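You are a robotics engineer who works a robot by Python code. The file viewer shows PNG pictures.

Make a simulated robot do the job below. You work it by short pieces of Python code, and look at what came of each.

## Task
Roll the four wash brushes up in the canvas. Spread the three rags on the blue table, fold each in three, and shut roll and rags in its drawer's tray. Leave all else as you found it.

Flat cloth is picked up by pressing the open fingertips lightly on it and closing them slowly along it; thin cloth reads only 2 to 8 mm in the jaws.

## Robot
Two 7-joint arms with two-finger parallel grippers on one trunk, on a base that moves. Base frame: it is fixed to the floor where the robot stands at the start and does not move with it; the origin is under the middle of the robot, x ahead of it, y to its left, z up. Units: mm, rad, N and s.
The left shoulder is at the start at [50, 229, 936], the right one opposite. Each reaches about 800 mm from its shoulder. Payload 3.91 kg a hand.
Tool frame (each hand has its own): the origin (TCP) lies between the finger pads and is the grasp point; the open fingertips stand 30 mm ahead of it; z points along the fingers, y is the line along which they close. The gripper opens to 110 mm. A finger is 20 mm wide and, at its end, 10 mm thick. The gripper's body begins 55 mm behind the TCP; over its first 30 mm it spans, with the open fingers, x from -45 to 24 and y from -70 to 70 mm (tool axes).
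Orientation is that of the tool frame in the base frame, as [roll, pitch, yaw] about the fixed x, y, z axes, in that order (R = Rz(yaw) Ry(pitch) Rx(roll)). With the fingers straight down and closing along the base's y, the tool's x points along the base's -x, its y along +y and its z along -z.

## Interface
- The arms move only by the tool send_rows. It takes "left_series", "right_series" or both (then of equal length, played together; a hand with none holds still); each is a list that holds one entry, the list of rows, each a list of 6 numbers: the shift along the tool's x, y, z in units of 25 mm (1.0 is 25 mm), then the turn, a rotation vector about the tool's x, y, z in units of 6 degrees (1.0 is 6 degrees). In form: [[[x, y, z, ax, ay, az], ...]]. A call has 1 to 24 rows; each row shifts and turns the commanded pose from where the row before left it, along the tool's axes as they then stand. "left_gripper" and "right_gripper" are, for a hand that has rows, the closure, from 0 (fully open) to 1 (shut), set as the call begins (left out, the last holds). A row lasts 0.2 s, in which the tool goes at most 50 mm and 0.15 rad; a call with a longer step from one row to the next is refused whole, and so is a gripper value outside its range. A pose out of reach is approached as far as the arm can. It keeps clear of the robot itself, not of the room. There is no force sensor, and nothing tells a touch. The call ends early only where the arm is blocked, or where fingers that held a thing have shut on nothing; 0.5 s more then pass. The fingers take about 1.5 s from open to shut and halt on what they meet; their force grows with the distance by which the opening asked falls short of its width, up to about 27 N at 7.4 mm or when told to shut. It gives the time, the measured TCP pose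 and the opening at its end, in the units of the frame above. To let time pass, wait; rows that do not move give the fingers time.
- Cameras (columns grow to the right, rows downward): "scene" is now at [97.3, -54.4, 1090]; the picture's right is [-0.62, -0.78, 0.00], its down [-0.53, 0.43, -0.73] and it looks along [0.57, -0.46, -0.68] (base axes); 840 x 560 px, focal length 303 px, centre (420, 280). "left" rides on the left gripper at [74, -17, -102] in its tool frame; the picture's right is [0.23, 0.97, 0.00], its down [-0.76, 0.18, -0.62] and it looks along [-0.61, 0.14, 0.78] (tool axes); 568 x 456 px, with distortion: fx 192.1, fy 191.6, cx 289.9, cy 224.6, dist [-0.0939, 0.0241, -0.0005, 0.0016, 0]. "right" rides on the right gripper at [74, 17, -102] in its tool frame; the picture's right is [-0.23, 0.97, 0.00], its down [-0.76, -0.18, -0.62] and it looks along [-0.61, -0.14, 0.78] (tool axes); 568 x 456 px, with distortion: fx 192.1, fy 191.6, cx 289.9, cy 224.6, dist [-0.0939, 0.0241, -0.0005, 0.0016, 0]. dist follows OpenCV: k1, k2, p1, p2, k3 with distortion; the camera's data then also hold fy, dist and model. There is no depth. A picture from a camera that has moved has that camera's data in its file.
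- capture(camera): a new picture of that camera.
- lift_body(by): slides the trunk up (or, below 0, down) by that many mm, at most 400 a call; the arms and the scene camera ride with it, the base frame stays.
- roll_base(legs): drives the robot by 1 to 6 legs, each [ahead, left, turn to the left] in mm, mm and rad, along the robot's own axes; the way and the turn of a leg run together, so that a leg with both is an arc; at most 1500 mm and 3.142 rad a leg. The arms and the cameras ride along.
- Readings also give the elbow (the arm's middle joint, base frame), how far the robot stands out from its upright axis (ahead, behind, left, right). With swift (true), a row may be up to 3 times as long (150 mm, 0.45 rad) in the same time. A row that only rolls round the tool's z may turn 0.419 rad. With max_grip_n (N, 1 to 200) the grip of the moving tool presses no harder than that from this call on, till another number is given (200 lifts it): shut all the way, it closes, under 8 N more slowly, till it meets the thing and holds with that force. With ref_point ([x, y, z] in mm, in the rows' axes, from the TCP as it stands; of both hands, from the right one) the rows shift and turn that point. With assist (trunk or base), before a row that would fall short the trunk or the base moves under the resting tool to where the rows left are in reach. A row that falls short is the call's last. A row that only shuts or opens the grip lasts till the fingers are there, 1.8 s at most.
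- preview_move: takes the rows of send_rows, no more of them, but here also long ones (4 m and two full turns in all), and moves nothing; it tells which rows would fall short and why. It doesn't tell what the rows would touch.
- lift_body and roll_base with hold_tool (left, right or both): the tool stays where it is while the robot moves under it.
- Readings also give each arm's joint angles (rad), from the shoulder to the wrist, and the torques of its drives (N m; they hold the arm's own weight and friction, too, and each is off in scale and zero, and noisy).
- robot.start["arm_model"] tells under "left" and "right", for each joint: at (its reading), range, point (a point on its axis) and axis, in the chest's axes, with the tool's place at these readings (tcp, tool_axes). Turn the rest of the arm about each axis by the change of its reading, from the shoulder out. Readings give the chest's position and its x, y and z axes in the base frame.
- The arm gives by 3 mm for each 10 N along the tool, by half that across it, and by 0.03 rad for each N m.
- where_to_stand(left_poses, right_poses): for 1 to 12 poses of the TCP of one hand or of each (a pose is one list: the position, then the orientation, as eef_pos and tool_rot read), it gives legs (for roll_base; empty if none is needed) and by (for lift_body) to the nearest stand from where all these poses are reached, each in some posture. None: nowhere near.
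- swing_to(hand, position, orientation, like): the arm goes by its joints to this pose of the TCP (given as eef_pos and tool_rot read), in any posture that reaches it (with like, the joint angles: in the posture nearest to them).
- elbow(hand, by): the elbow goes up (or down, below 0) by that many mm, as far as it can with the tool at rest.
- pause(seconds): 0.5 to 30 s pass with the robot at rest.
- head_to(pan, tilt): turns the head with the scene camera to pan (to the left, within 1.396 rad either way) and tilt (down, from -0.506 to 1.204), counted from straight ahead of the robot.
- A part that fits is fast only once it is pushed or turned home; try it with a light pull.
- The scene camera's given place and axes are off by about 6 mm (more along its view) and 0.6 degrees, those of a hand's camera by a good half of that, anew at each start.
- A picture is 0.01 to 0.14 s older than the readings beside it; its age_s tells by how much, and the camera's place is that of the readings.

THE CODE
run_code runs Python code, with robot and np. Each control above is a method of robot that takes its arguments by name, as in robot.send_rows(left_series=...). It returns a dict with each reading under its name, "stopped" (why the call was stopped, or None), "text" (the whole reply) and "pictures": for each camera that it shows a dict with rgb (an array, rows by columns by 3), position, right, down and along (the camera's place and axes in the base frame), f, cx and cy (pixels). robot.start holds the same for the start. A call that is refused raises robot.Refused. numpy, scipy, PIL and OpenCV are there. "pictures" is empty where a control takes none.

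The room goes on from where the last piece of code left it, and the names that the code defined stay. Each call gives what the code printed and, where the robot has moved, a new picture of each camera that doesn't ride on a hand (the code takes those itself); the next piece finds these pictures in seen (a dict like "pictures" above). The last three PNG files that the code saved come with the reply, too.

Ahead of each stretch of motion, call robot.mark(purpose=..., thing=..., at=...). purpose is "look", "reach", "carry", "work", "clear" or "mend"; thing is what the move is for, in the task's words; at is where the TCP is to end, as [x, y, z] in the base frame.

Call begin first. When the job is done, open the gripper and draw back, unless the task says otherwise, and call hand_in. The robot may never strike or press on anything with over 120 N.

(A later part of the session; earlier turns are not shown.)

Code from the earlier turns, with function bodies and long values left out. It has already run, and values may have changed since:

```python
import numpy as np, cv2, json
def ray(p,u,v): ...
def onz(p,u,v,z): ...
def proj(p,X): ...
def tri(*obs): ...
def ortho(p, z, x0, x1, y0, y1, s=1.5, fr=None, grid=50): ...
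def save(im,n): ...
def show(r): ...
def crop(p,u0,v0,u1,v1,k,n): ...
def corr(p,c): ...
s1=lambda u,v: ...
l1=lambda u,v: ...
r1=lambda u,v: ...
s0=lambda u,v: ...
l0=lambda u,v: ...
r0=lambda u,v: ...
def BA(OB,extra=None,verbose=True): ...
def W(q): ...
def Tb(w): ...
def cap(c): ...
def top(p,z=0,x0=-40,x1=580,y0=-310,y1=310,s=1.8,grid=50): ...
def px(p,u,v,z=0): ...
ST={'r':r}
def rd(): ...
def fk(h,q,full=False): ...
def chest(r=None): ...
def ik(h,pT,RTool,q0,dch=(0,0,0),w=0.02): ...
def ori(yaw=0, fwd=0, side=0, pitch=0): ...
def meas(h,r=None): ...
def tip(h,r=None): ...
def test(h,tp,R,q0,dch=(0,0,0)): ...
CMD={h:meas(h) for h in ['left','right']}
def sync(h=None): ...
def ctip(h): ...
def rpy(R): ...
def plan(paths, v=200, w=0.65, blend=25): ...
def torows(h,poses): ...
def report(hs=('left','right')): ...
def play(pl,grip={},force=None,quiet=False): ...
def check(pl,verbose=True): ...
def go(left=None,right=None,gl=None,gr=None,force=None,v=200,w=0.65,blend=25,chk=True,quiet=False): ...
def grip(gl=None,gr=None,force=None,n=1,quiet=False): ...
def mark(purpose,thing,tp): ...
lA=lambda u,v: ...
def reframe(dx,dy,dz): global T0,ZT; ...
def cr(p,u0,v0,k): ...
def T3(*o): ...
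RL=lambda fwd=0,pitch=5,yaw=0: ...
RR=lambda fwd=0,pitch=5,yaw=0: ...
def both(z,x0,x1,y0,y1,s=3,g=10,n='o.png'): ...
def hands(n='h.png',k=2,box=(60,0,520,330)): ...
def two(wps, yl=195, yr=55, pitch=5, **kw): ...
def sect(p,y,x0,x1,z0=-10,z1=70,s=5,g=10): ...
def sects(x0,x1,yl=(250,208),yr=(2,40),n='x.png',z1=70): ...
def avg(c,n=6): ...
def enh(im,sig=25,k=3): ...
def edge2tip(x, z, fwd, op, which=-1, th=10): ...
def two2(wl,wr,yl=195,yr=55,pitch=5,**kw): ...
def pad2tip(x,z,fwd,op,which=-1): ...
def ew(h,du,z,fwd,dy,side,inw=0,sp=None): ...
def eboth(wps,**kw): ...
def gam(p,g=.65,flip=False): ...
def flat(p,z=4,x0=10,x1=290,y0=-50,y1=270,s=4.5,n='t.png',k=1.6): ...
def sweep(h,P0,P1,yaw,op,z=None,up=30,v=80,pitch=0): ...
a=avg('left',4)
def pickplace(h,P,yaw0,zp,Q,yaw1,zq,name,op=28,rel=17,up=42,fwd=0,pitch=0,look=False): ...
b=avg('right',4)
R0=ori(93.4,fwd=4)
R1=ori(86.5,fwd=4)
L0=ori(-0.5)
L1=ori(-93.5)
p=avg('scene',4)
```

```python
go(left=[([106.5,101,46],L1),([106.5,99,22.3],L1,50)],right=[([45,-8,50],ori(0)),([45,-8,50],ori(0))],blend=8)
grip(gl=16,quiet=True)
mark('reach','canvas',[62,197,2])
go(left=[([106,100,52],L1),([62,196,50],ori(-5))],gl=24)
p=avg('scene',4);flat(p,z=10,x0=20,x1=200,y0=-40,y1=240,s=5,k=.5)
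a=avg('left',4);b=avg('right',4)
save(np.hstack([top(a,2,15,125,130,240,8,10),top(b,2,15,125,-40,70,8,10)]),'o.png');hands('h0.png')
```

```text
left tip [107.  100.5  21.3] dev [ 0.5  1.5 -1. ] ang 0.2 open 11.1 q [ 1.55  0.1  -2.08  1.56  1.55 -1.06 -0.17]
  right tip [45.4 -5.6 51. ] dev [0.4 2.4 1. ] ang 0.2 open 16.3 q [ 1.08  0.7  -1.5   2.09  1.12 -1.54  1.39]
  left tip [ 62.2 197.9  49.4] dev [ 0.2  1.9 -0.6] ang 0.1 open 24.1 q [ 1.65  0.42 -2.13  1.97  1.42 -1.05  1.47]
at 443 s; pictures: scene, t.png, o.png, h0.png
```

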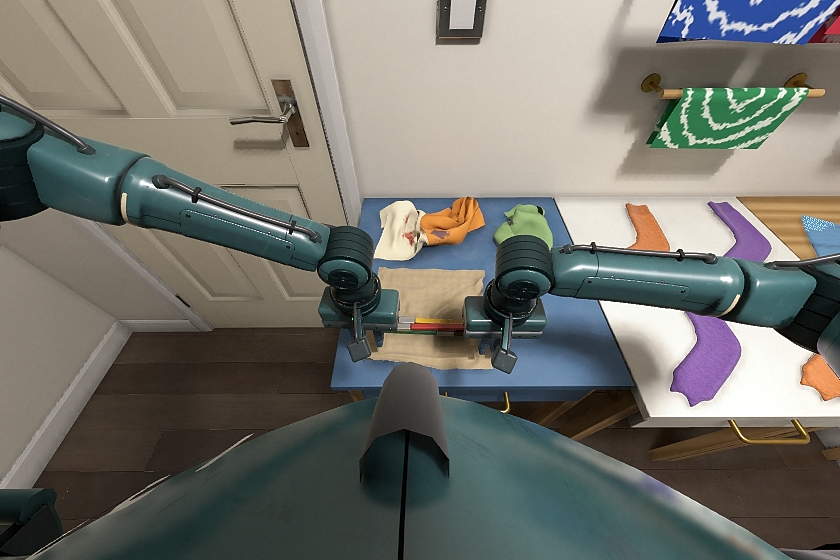

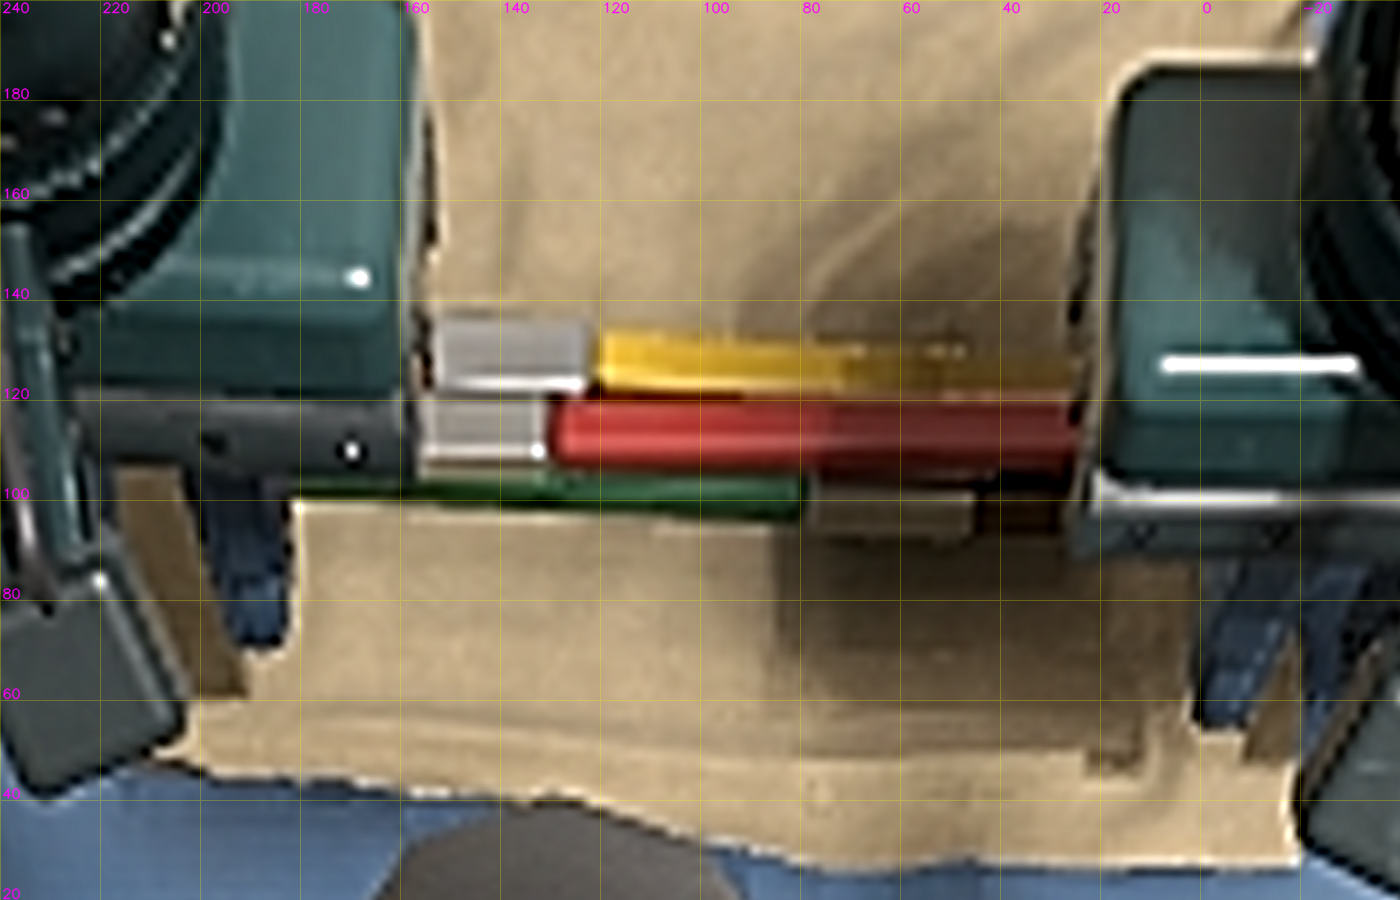

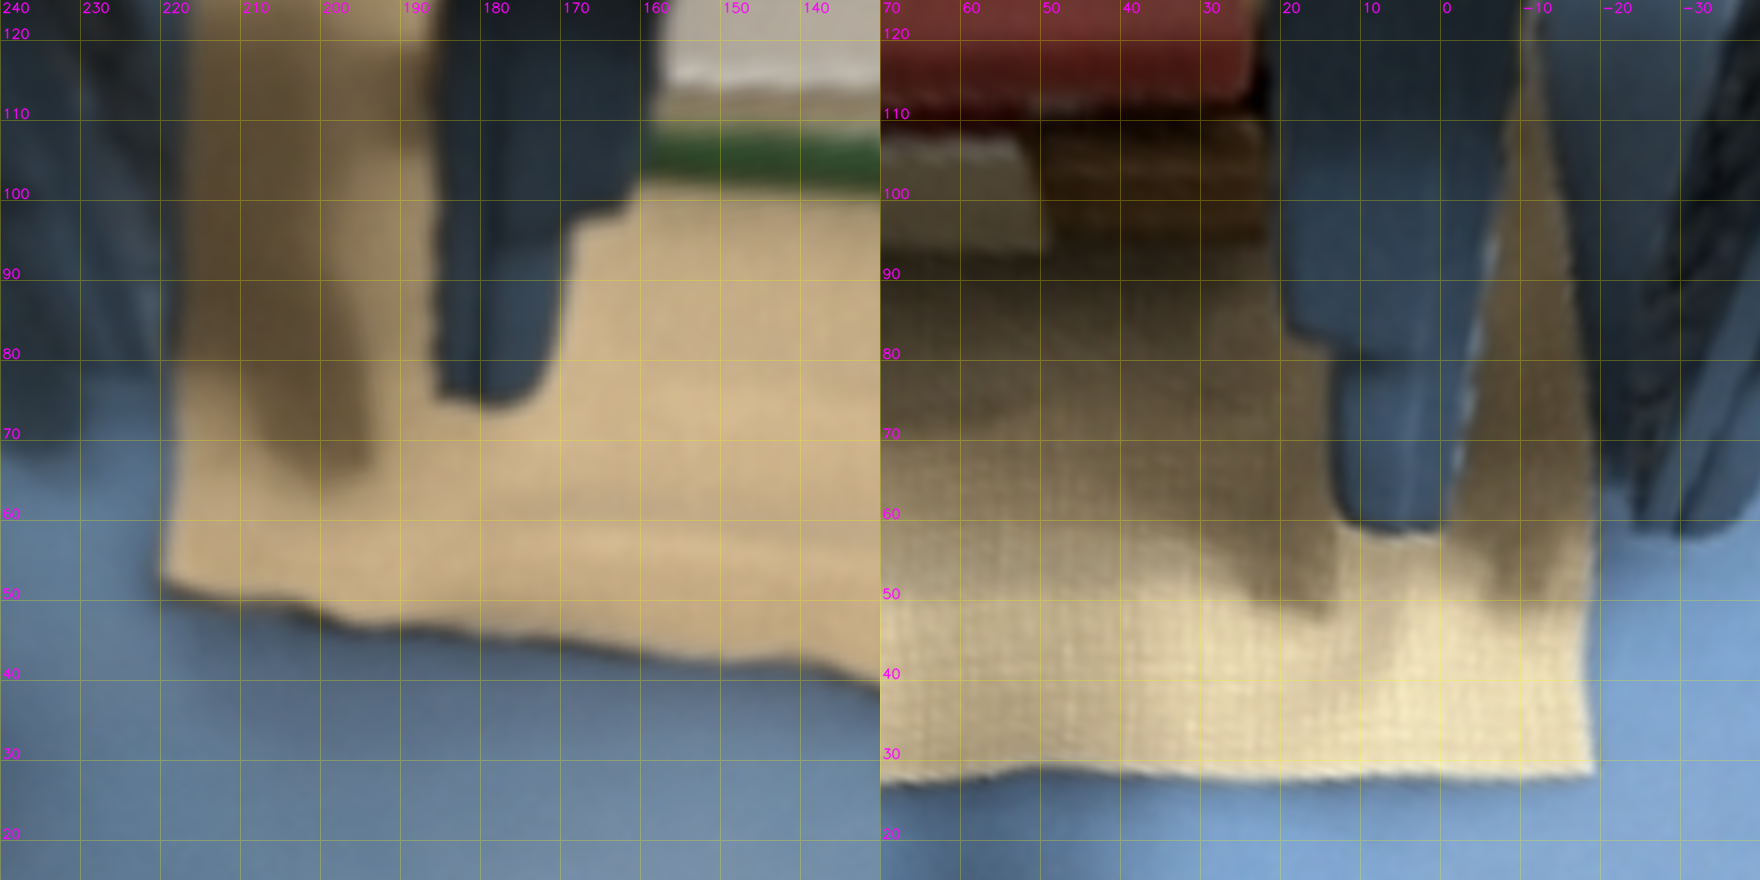

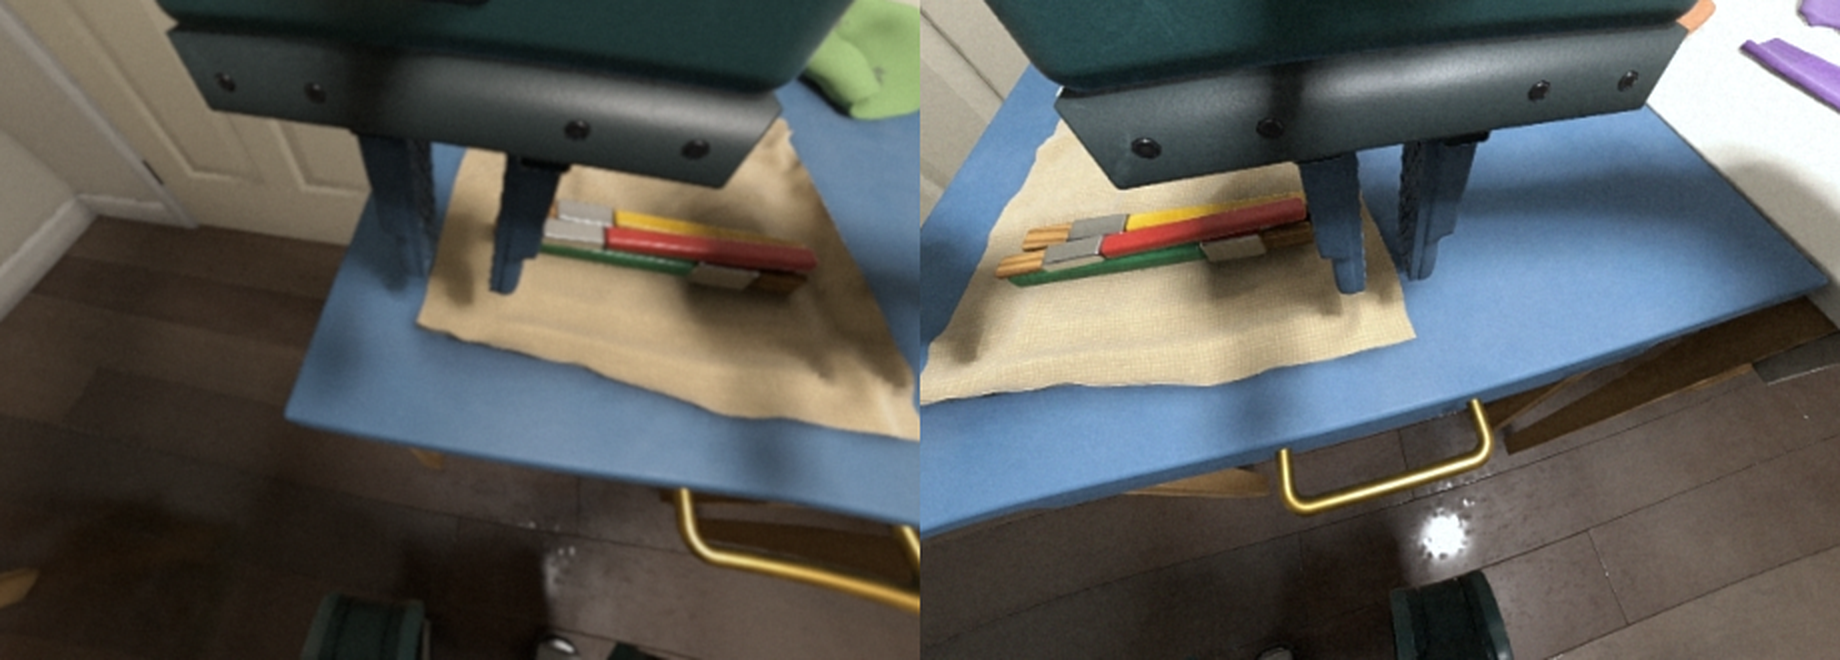

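```python
import linecache
ks=[k for k in linecache.cache if k.startswith('<')]
print(ks[:80])
fn=go.__code__.co_filename;print(fn)
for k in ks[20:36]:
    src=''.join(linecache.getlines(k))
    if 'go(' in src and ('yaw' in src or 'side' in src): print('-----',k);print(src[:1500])
```

```text
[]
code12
at 443 s; pictures: none, as the robot has not moved
```

```python
RcL=ori(-7,pitch=22);RcR=ori(0,pitch=22)
mark('work','canvas',[43,-3,3])
go(left=[([63.5,199.5,16],RcL,80),([63.5,199.5,1.0],RcL,25)],right=[([42.5,-3,17],RcR,80),([42.5,-3,2.5],RcR,25)],gl=27,gr=27)
go(left=[([62.6,190.5,2.5],RcL,25)],right=[([42.5,6,4.0],RcR,25)],quiet=True)
grip(gl=0,gr=0,force=20)
go(left=[([65,190.5,16],ori(-7,pitch=20),40)],right=[([45,6,18],ori(0,pitch=20),40)])
hands('h.png',k=2)
```

```text
left tip [ 64.7 200.7   5. ] dev [1.2 1.2 4. ] ang 0.4 open 27.0 q [ 1.47  0.44 -2.22  2.12  0.65 -1.14  1.92]
  right tip [42.2 -0.4  6.5] dev [-0.3  2.6  4. ] ang 0.4 open 27.0 q [ 0.95  0.7  -1.71  2.22  0.47 -1.47  1.64]
  left tip [ 63.9 191.5   5. ] dev [1.3 1.  2.5] ang 0.3 open 1.9 q [ 1.46  0.41 -2.21  2.11  0.67 -1.16  1.92]
  right tip [43.1  8.6  6.5] dev [0.6 2.6 2.5] ang 0.3 open 1.9 q [ 0.95  0.67 -1.7   2.2   0.48 -1.49  1.65]
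  left tip [ 65.3 191.7  15.1] dev [ 0.3  1.2 -0.9] ang 0.3 open 1.9 q [ 1.5   0.42 -2.18  2.11  0.75 -1.15  1.87]
  right tip [45.4  8.6 19.1] dev [0.4 2.6 1.1] ang 0.4 open 1.9 q [ 0.97  0.67 -1.67  2.22  0.56 -1.5   1.62]
at 448 s; pictures: scene, h.png
```

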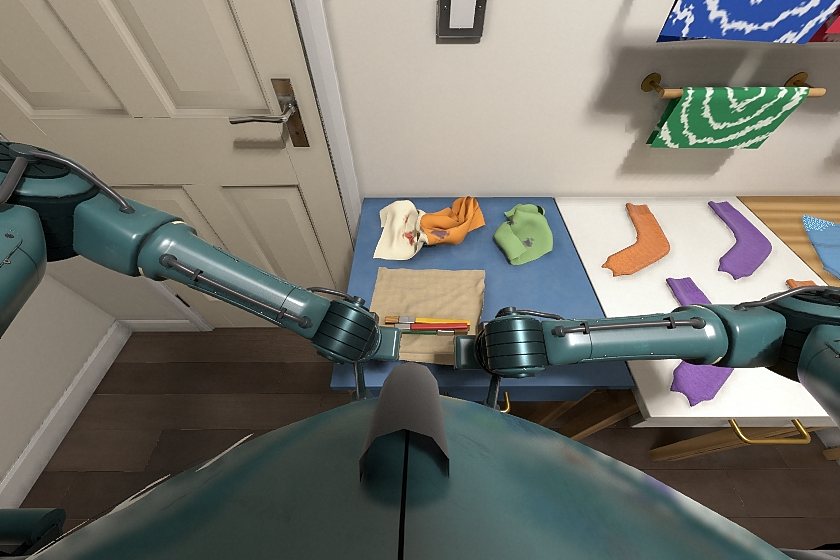

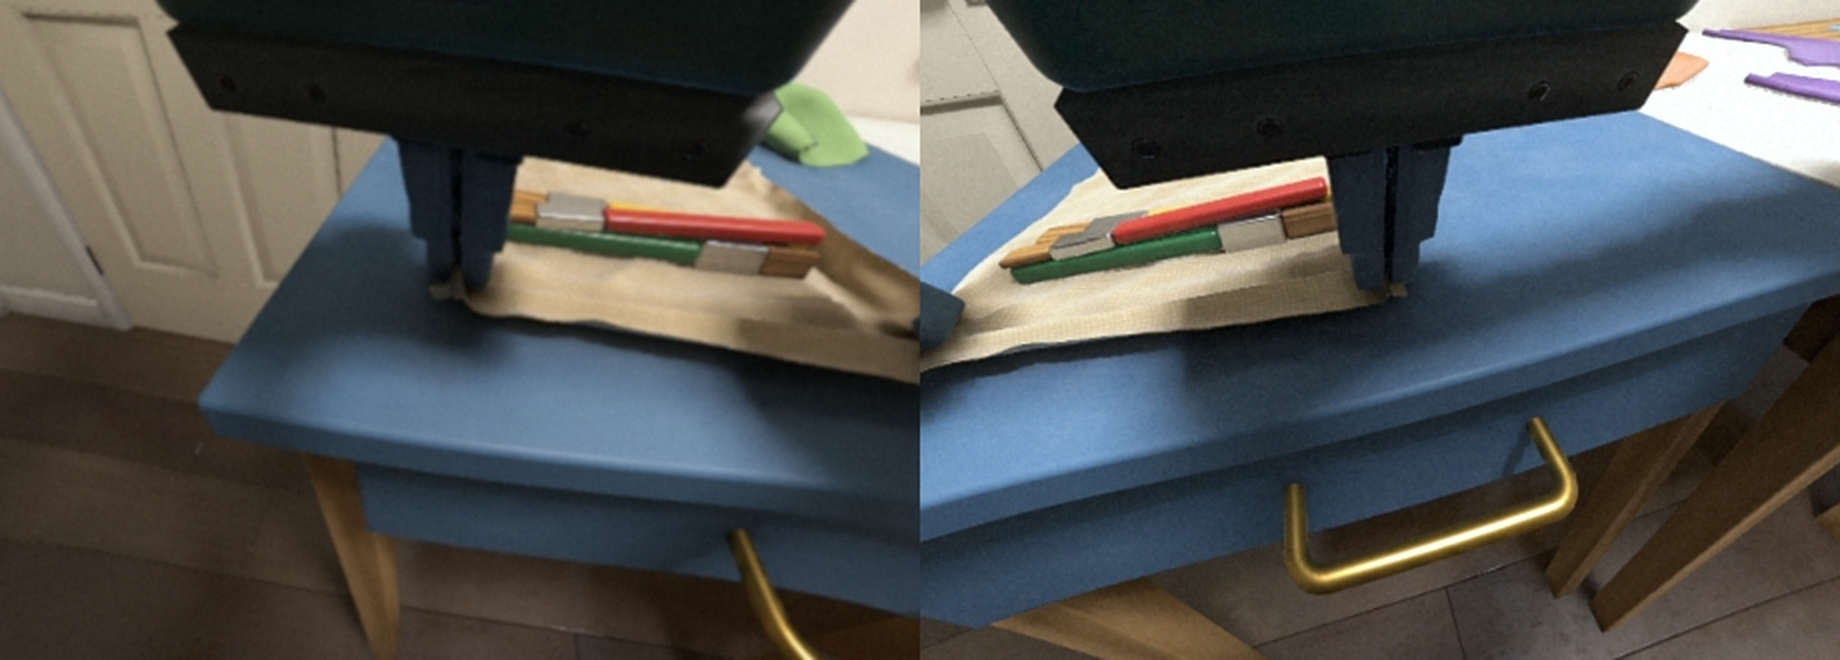

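```python
E0={h:ctip(h)+CMD[h][1][:,0]*10 for h in CMD};print(E0)
def ew2(h,x,z,fwd,dy,side,inw=0,sp=None,YW=-4):
    sg=1 if h=='left' else -1
    R=ori(YW-sg*dy,fwd=fwd,side=-sg*side)
    e=np.array([x,E0[h][1]-0.06*(x-E0[h][0])-sg*inw,z+(0.5 if h=='left' else 1)])
    return (e-R[:,0]*10,R)+((sp,) if sp else ())
go(left=[ew2('left',*w) for w in [(68,30,8,16,6),(92,46,-8,28,10),(114,47,-18,30,10)]],
   right=[ew2('right',*w) for w in [(48,38,8,16,6),(80,57,-8,28,10),(112,56,-18,30,10)]],v=55,w=0.5,blend=10)
hands('h.png',k=2)
s=avg('scene',3);crop(s,330,240,520,380,8,'s.png')
```

```text
{'left': array([ 55.67, 191.65,  12.58]), 'right': array([35.6 ,  6.  , 14.58])}
  left tip [122.5 183.7  45.9] dev [ 0.6  1.5 -0. ] ang 0.1 open 1.9 q [ 1.54  0.38 -2.03  1.45  2.   -1.14  0.26]
  right tip [120.6   8.5  55.8] dev [0.1 2.2 0.7] ang 0.4 open 1.9 q [ 1.21  0.56 -1.5   1.52  1.62 -1.48  0.45]
at 451 s; pictures: scene, h.png, s.png
```

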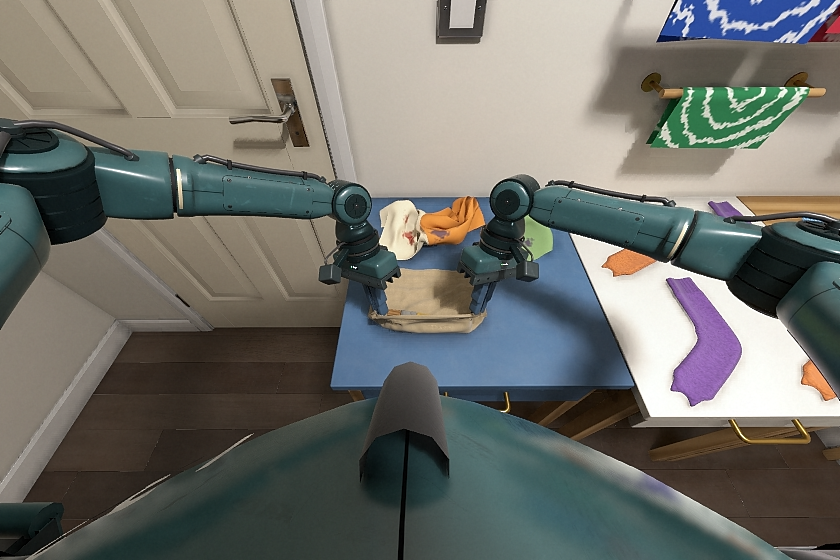

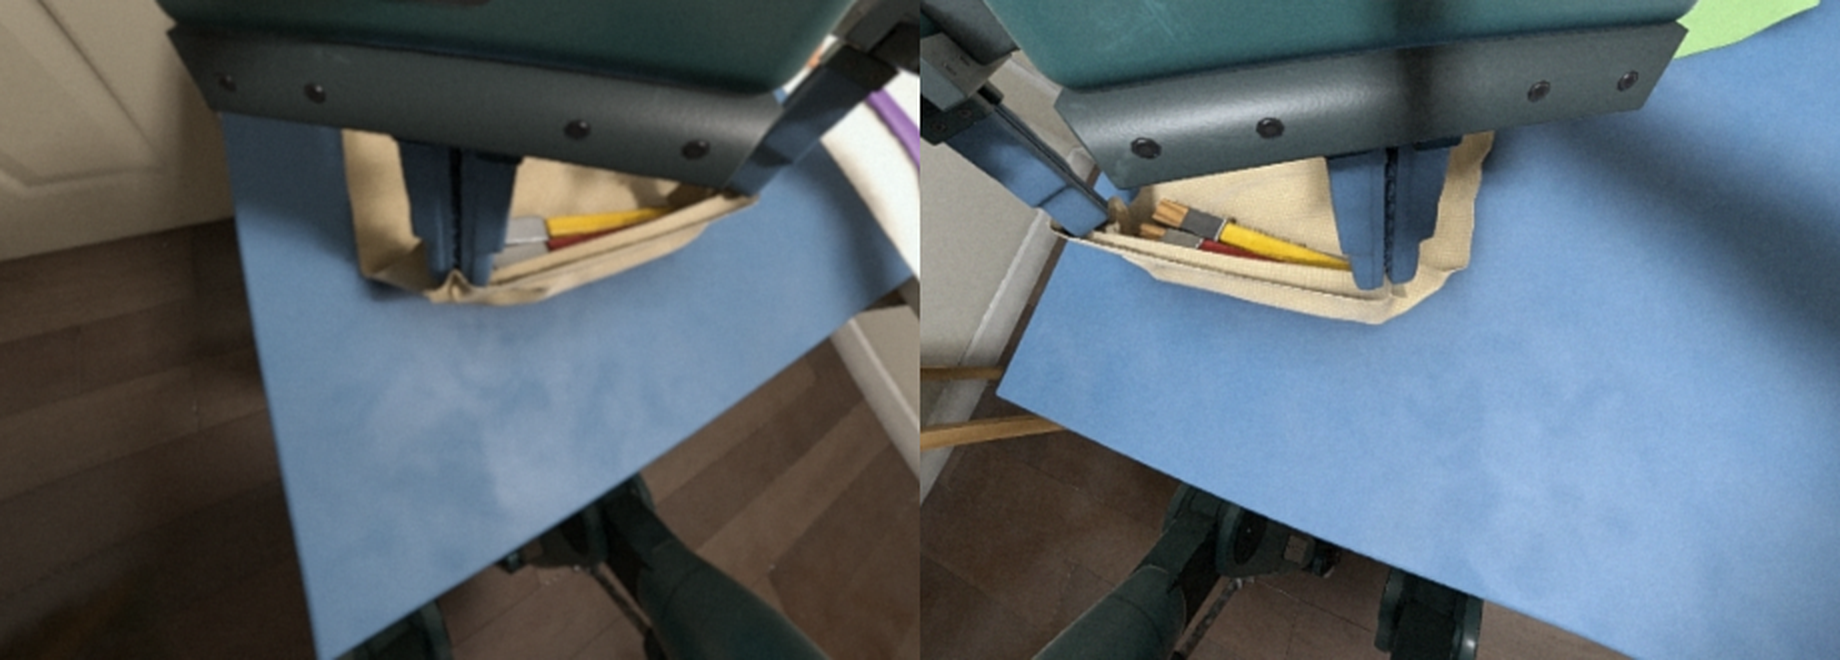

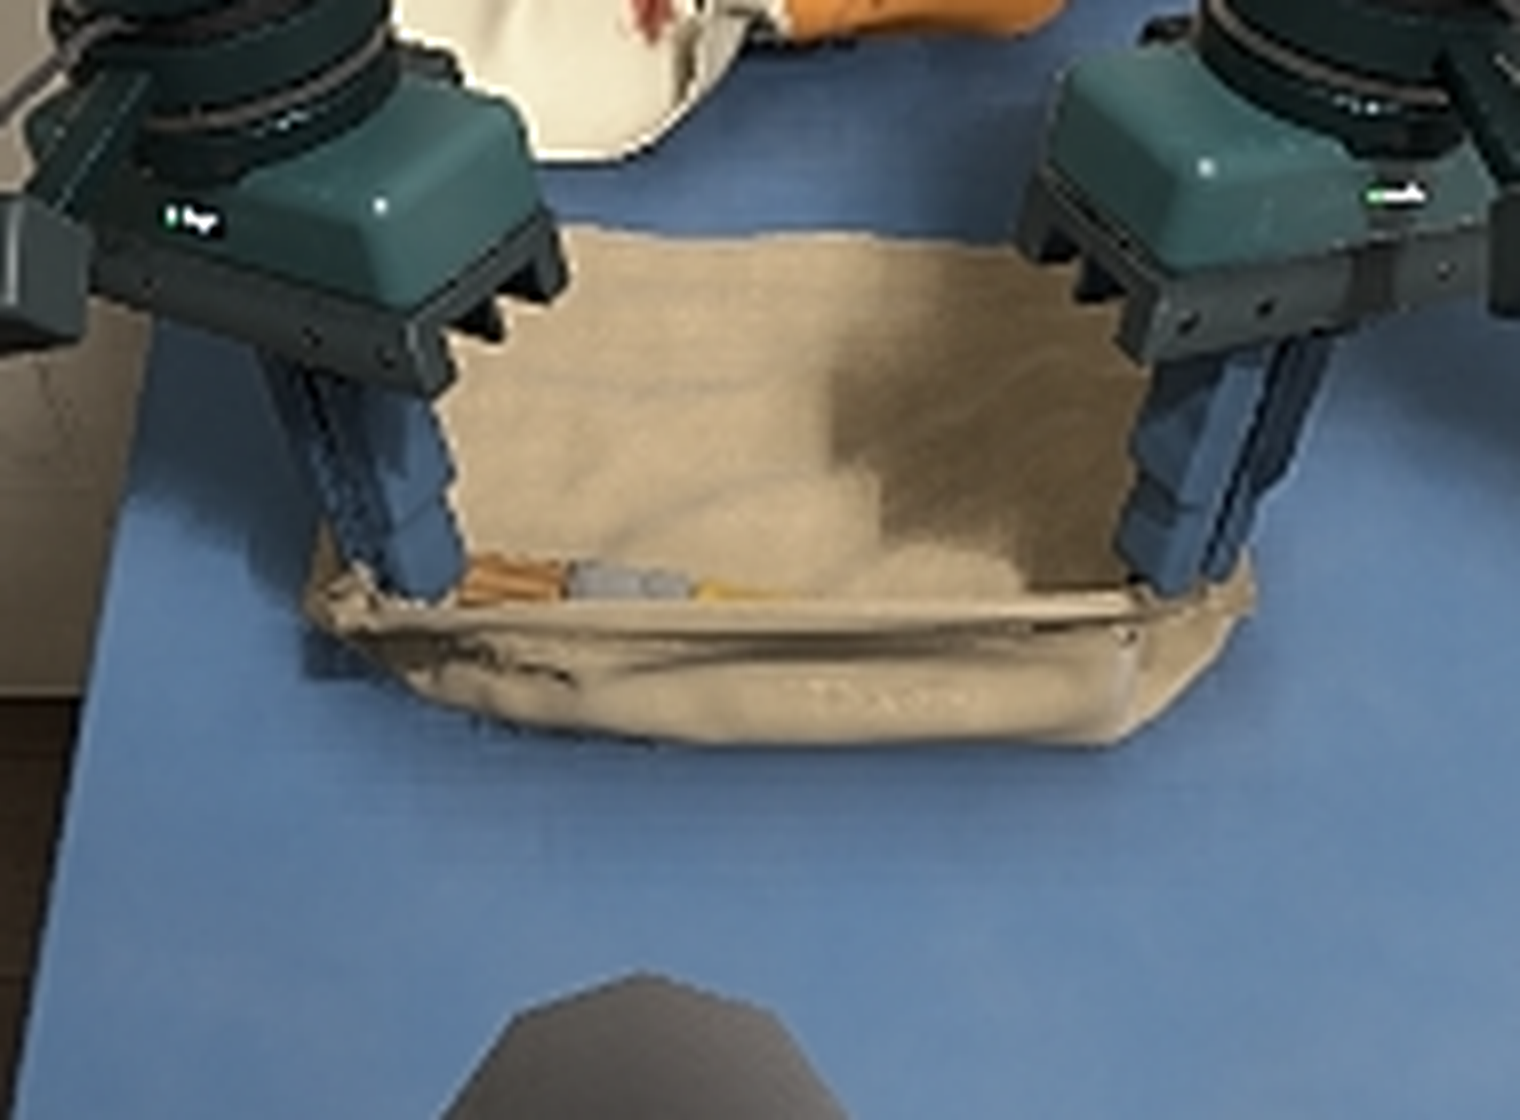

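```python
a=avg('left',3);b=avg('right',3)
crop(gam(a,.8,True),220,190,450,310,8,'a.png');crop(gam(b,.8,True),100,200,360,320,7,'b.png')
def crf(p,u0,v0,k):
    H,Wd=p['rgb'].shape[:2]
    return lambda u,v:(p,Wd-1-(u0+(u+.5)/k-.5),H-1-(v0+(v+.5)/k-.5))
save(np.vstack([top(q,18,90,160,-10,230,7,10) for q in (a,b)]),'o.png')
```

```text
at 451 s; pictures: a.png, b.png, o.png
```

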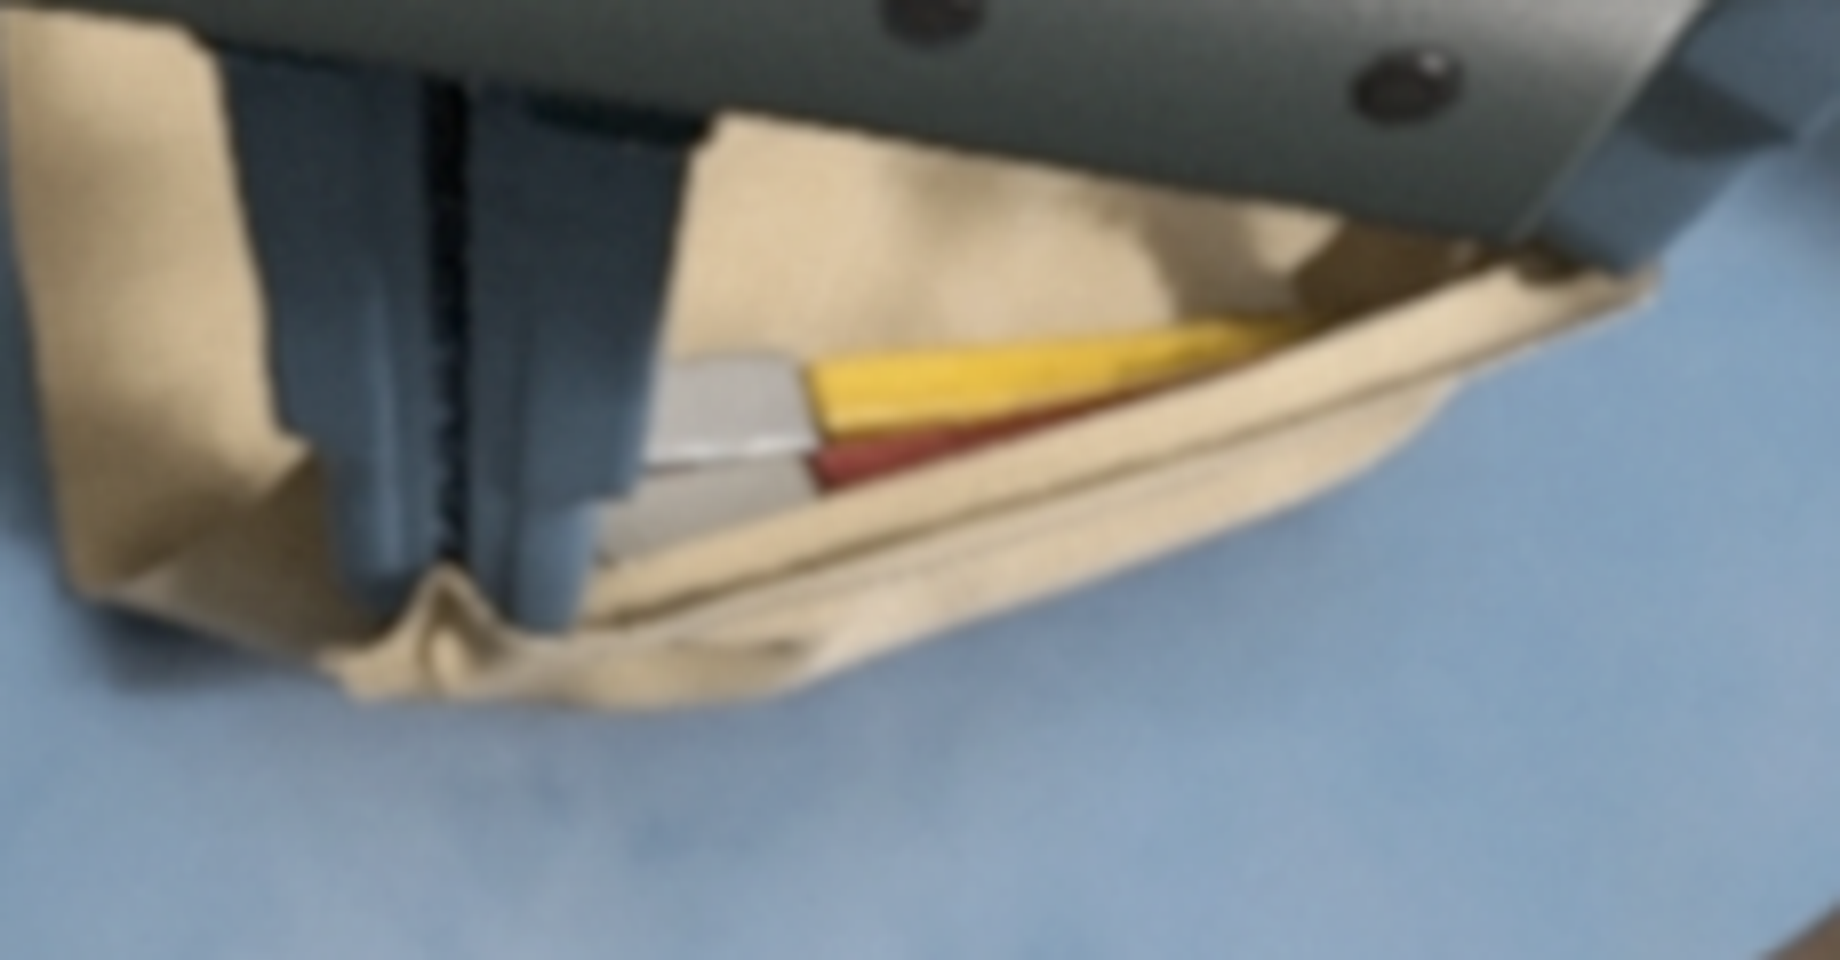

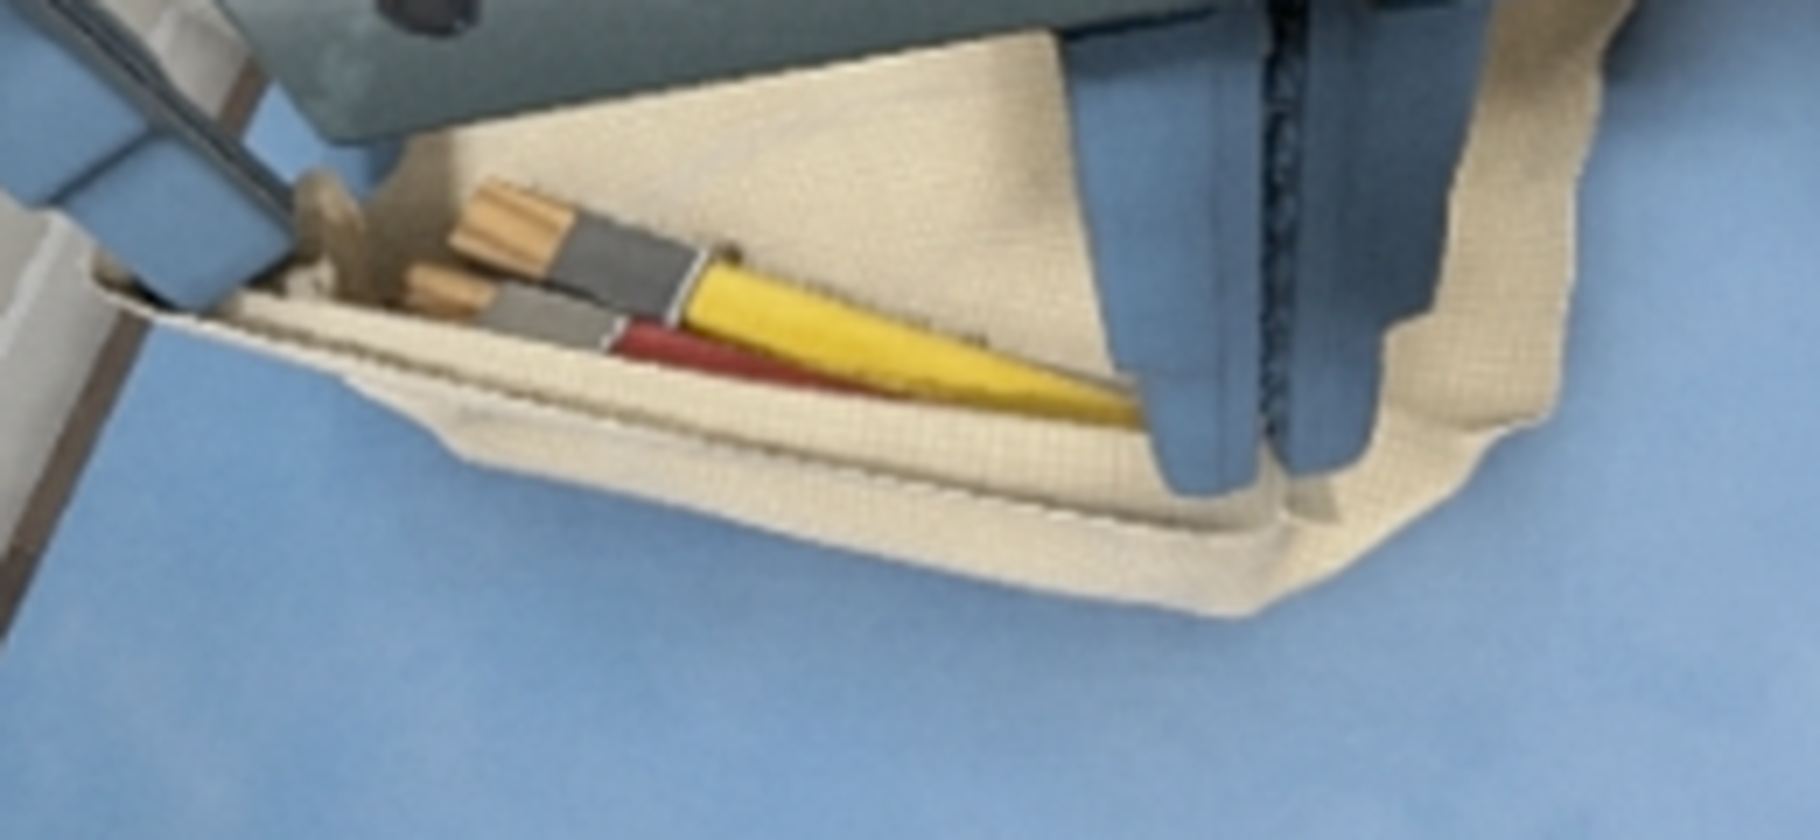

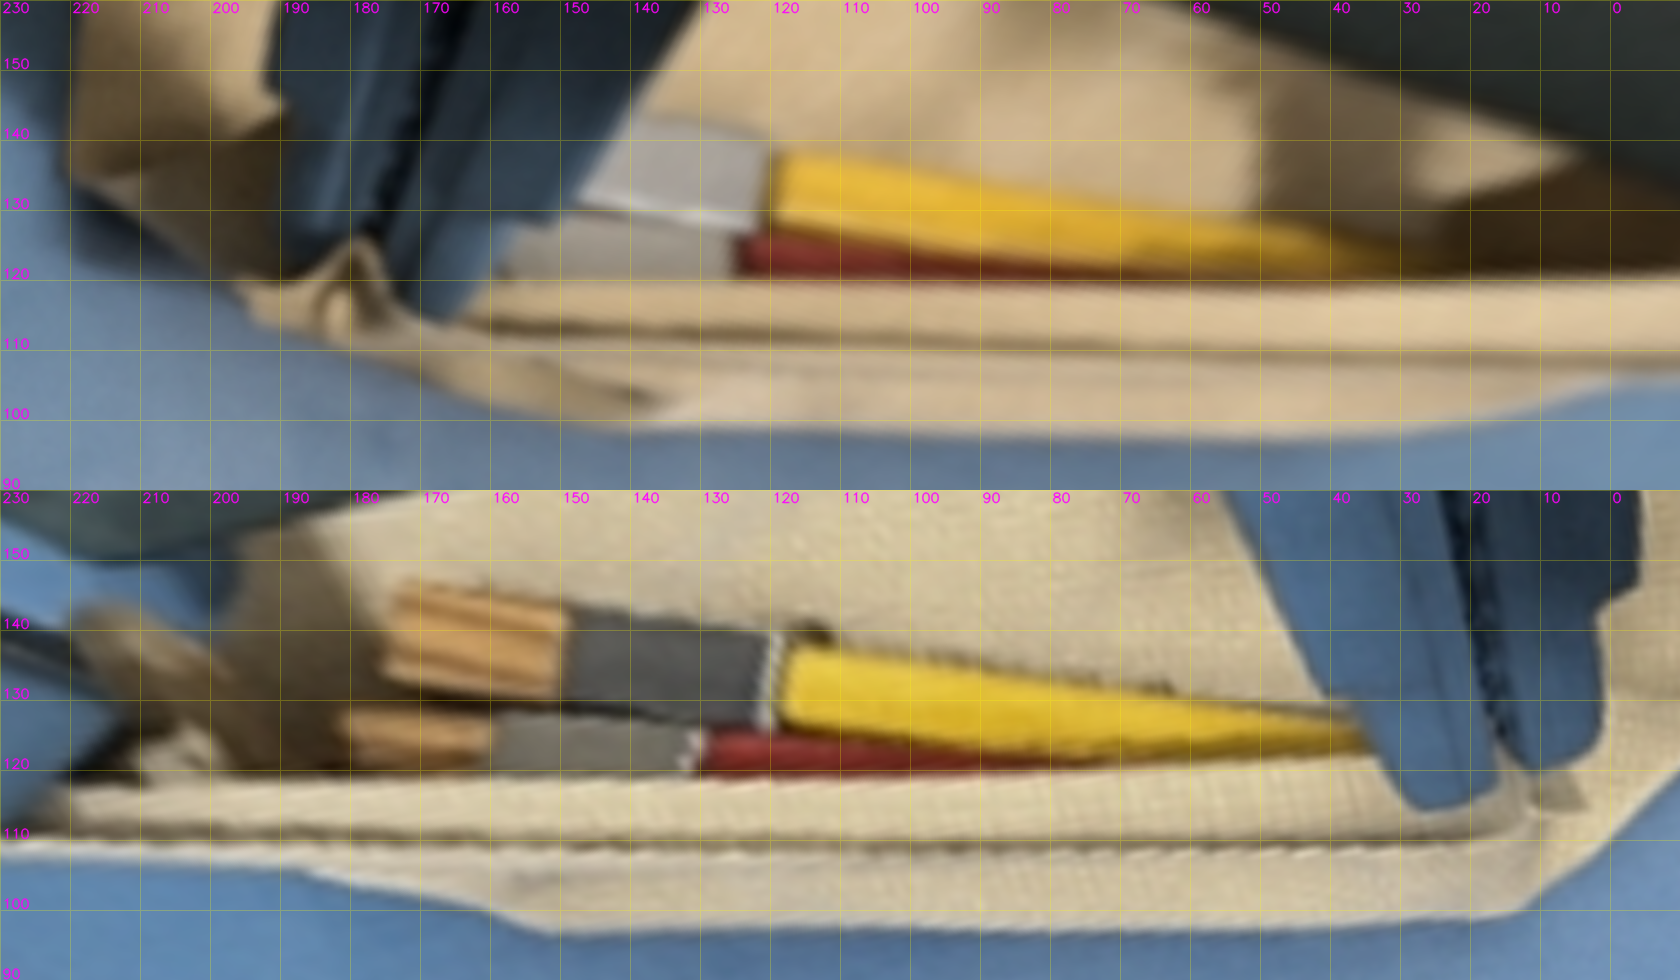

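```python
go(left=[ew2('left',128,38,-22,30,10),ew2('left',141,28,-24,30,10)],right=[ew2('right',130,40,-22,30,10),ew2('right',141,19,-24,30,10)],v=30,w=0.5,blend=6)
hands('h0.png',k=2)
mark('clear','canvas',[180,0,70])
grip(gl=22,gr=22,quiet=True)
go(left=[ew2('left',154,46,-22,30,10,-6,60),ew2('left',185,72,-8,25,10,-12,120)],right=[ew2('right',154,42,-22,30,10,-6,60),ew2('right',185,72,-8,25,10,-12,120)],v=60,w=0.5,blend=10)
hands('h.png',k=2)
s=avg('scene',3);crop(s,330,240,520,380,8,'s.png')
```

```text
left tip [149.4 181.6  25.3] dev [ 0.8  1.1 -0.9] ang 0.2 open 1.9 q [ 1.43  0.27 -1.98  1.13  2.08 -1.29  0.08]
  right tip [149.5   7.4  17.9] dev [0.3 2.7 0.7] ang 0.1 open 1.9 q [ 1.16  0.41 -1.5   1.17  1.67 -1.53  0.23]
  left tip [193.9 192.8  71.8] dev [ 0.2  1.9 -0.3] ang 0.2 open 21.8 q [ 1.59  0.38 -2.    1.34  1.92 -1.12  0.32]
  right tip [193.6  -9.4  73.5] dev [-0.6  1.8  1.2] ang 0.2 open 21.8 q [ 1.27  0.55 -1.49  1.4   1.56 -1.42  0.45]
at 456 s; pictures: scene, h0.png, h.png, s.png
```

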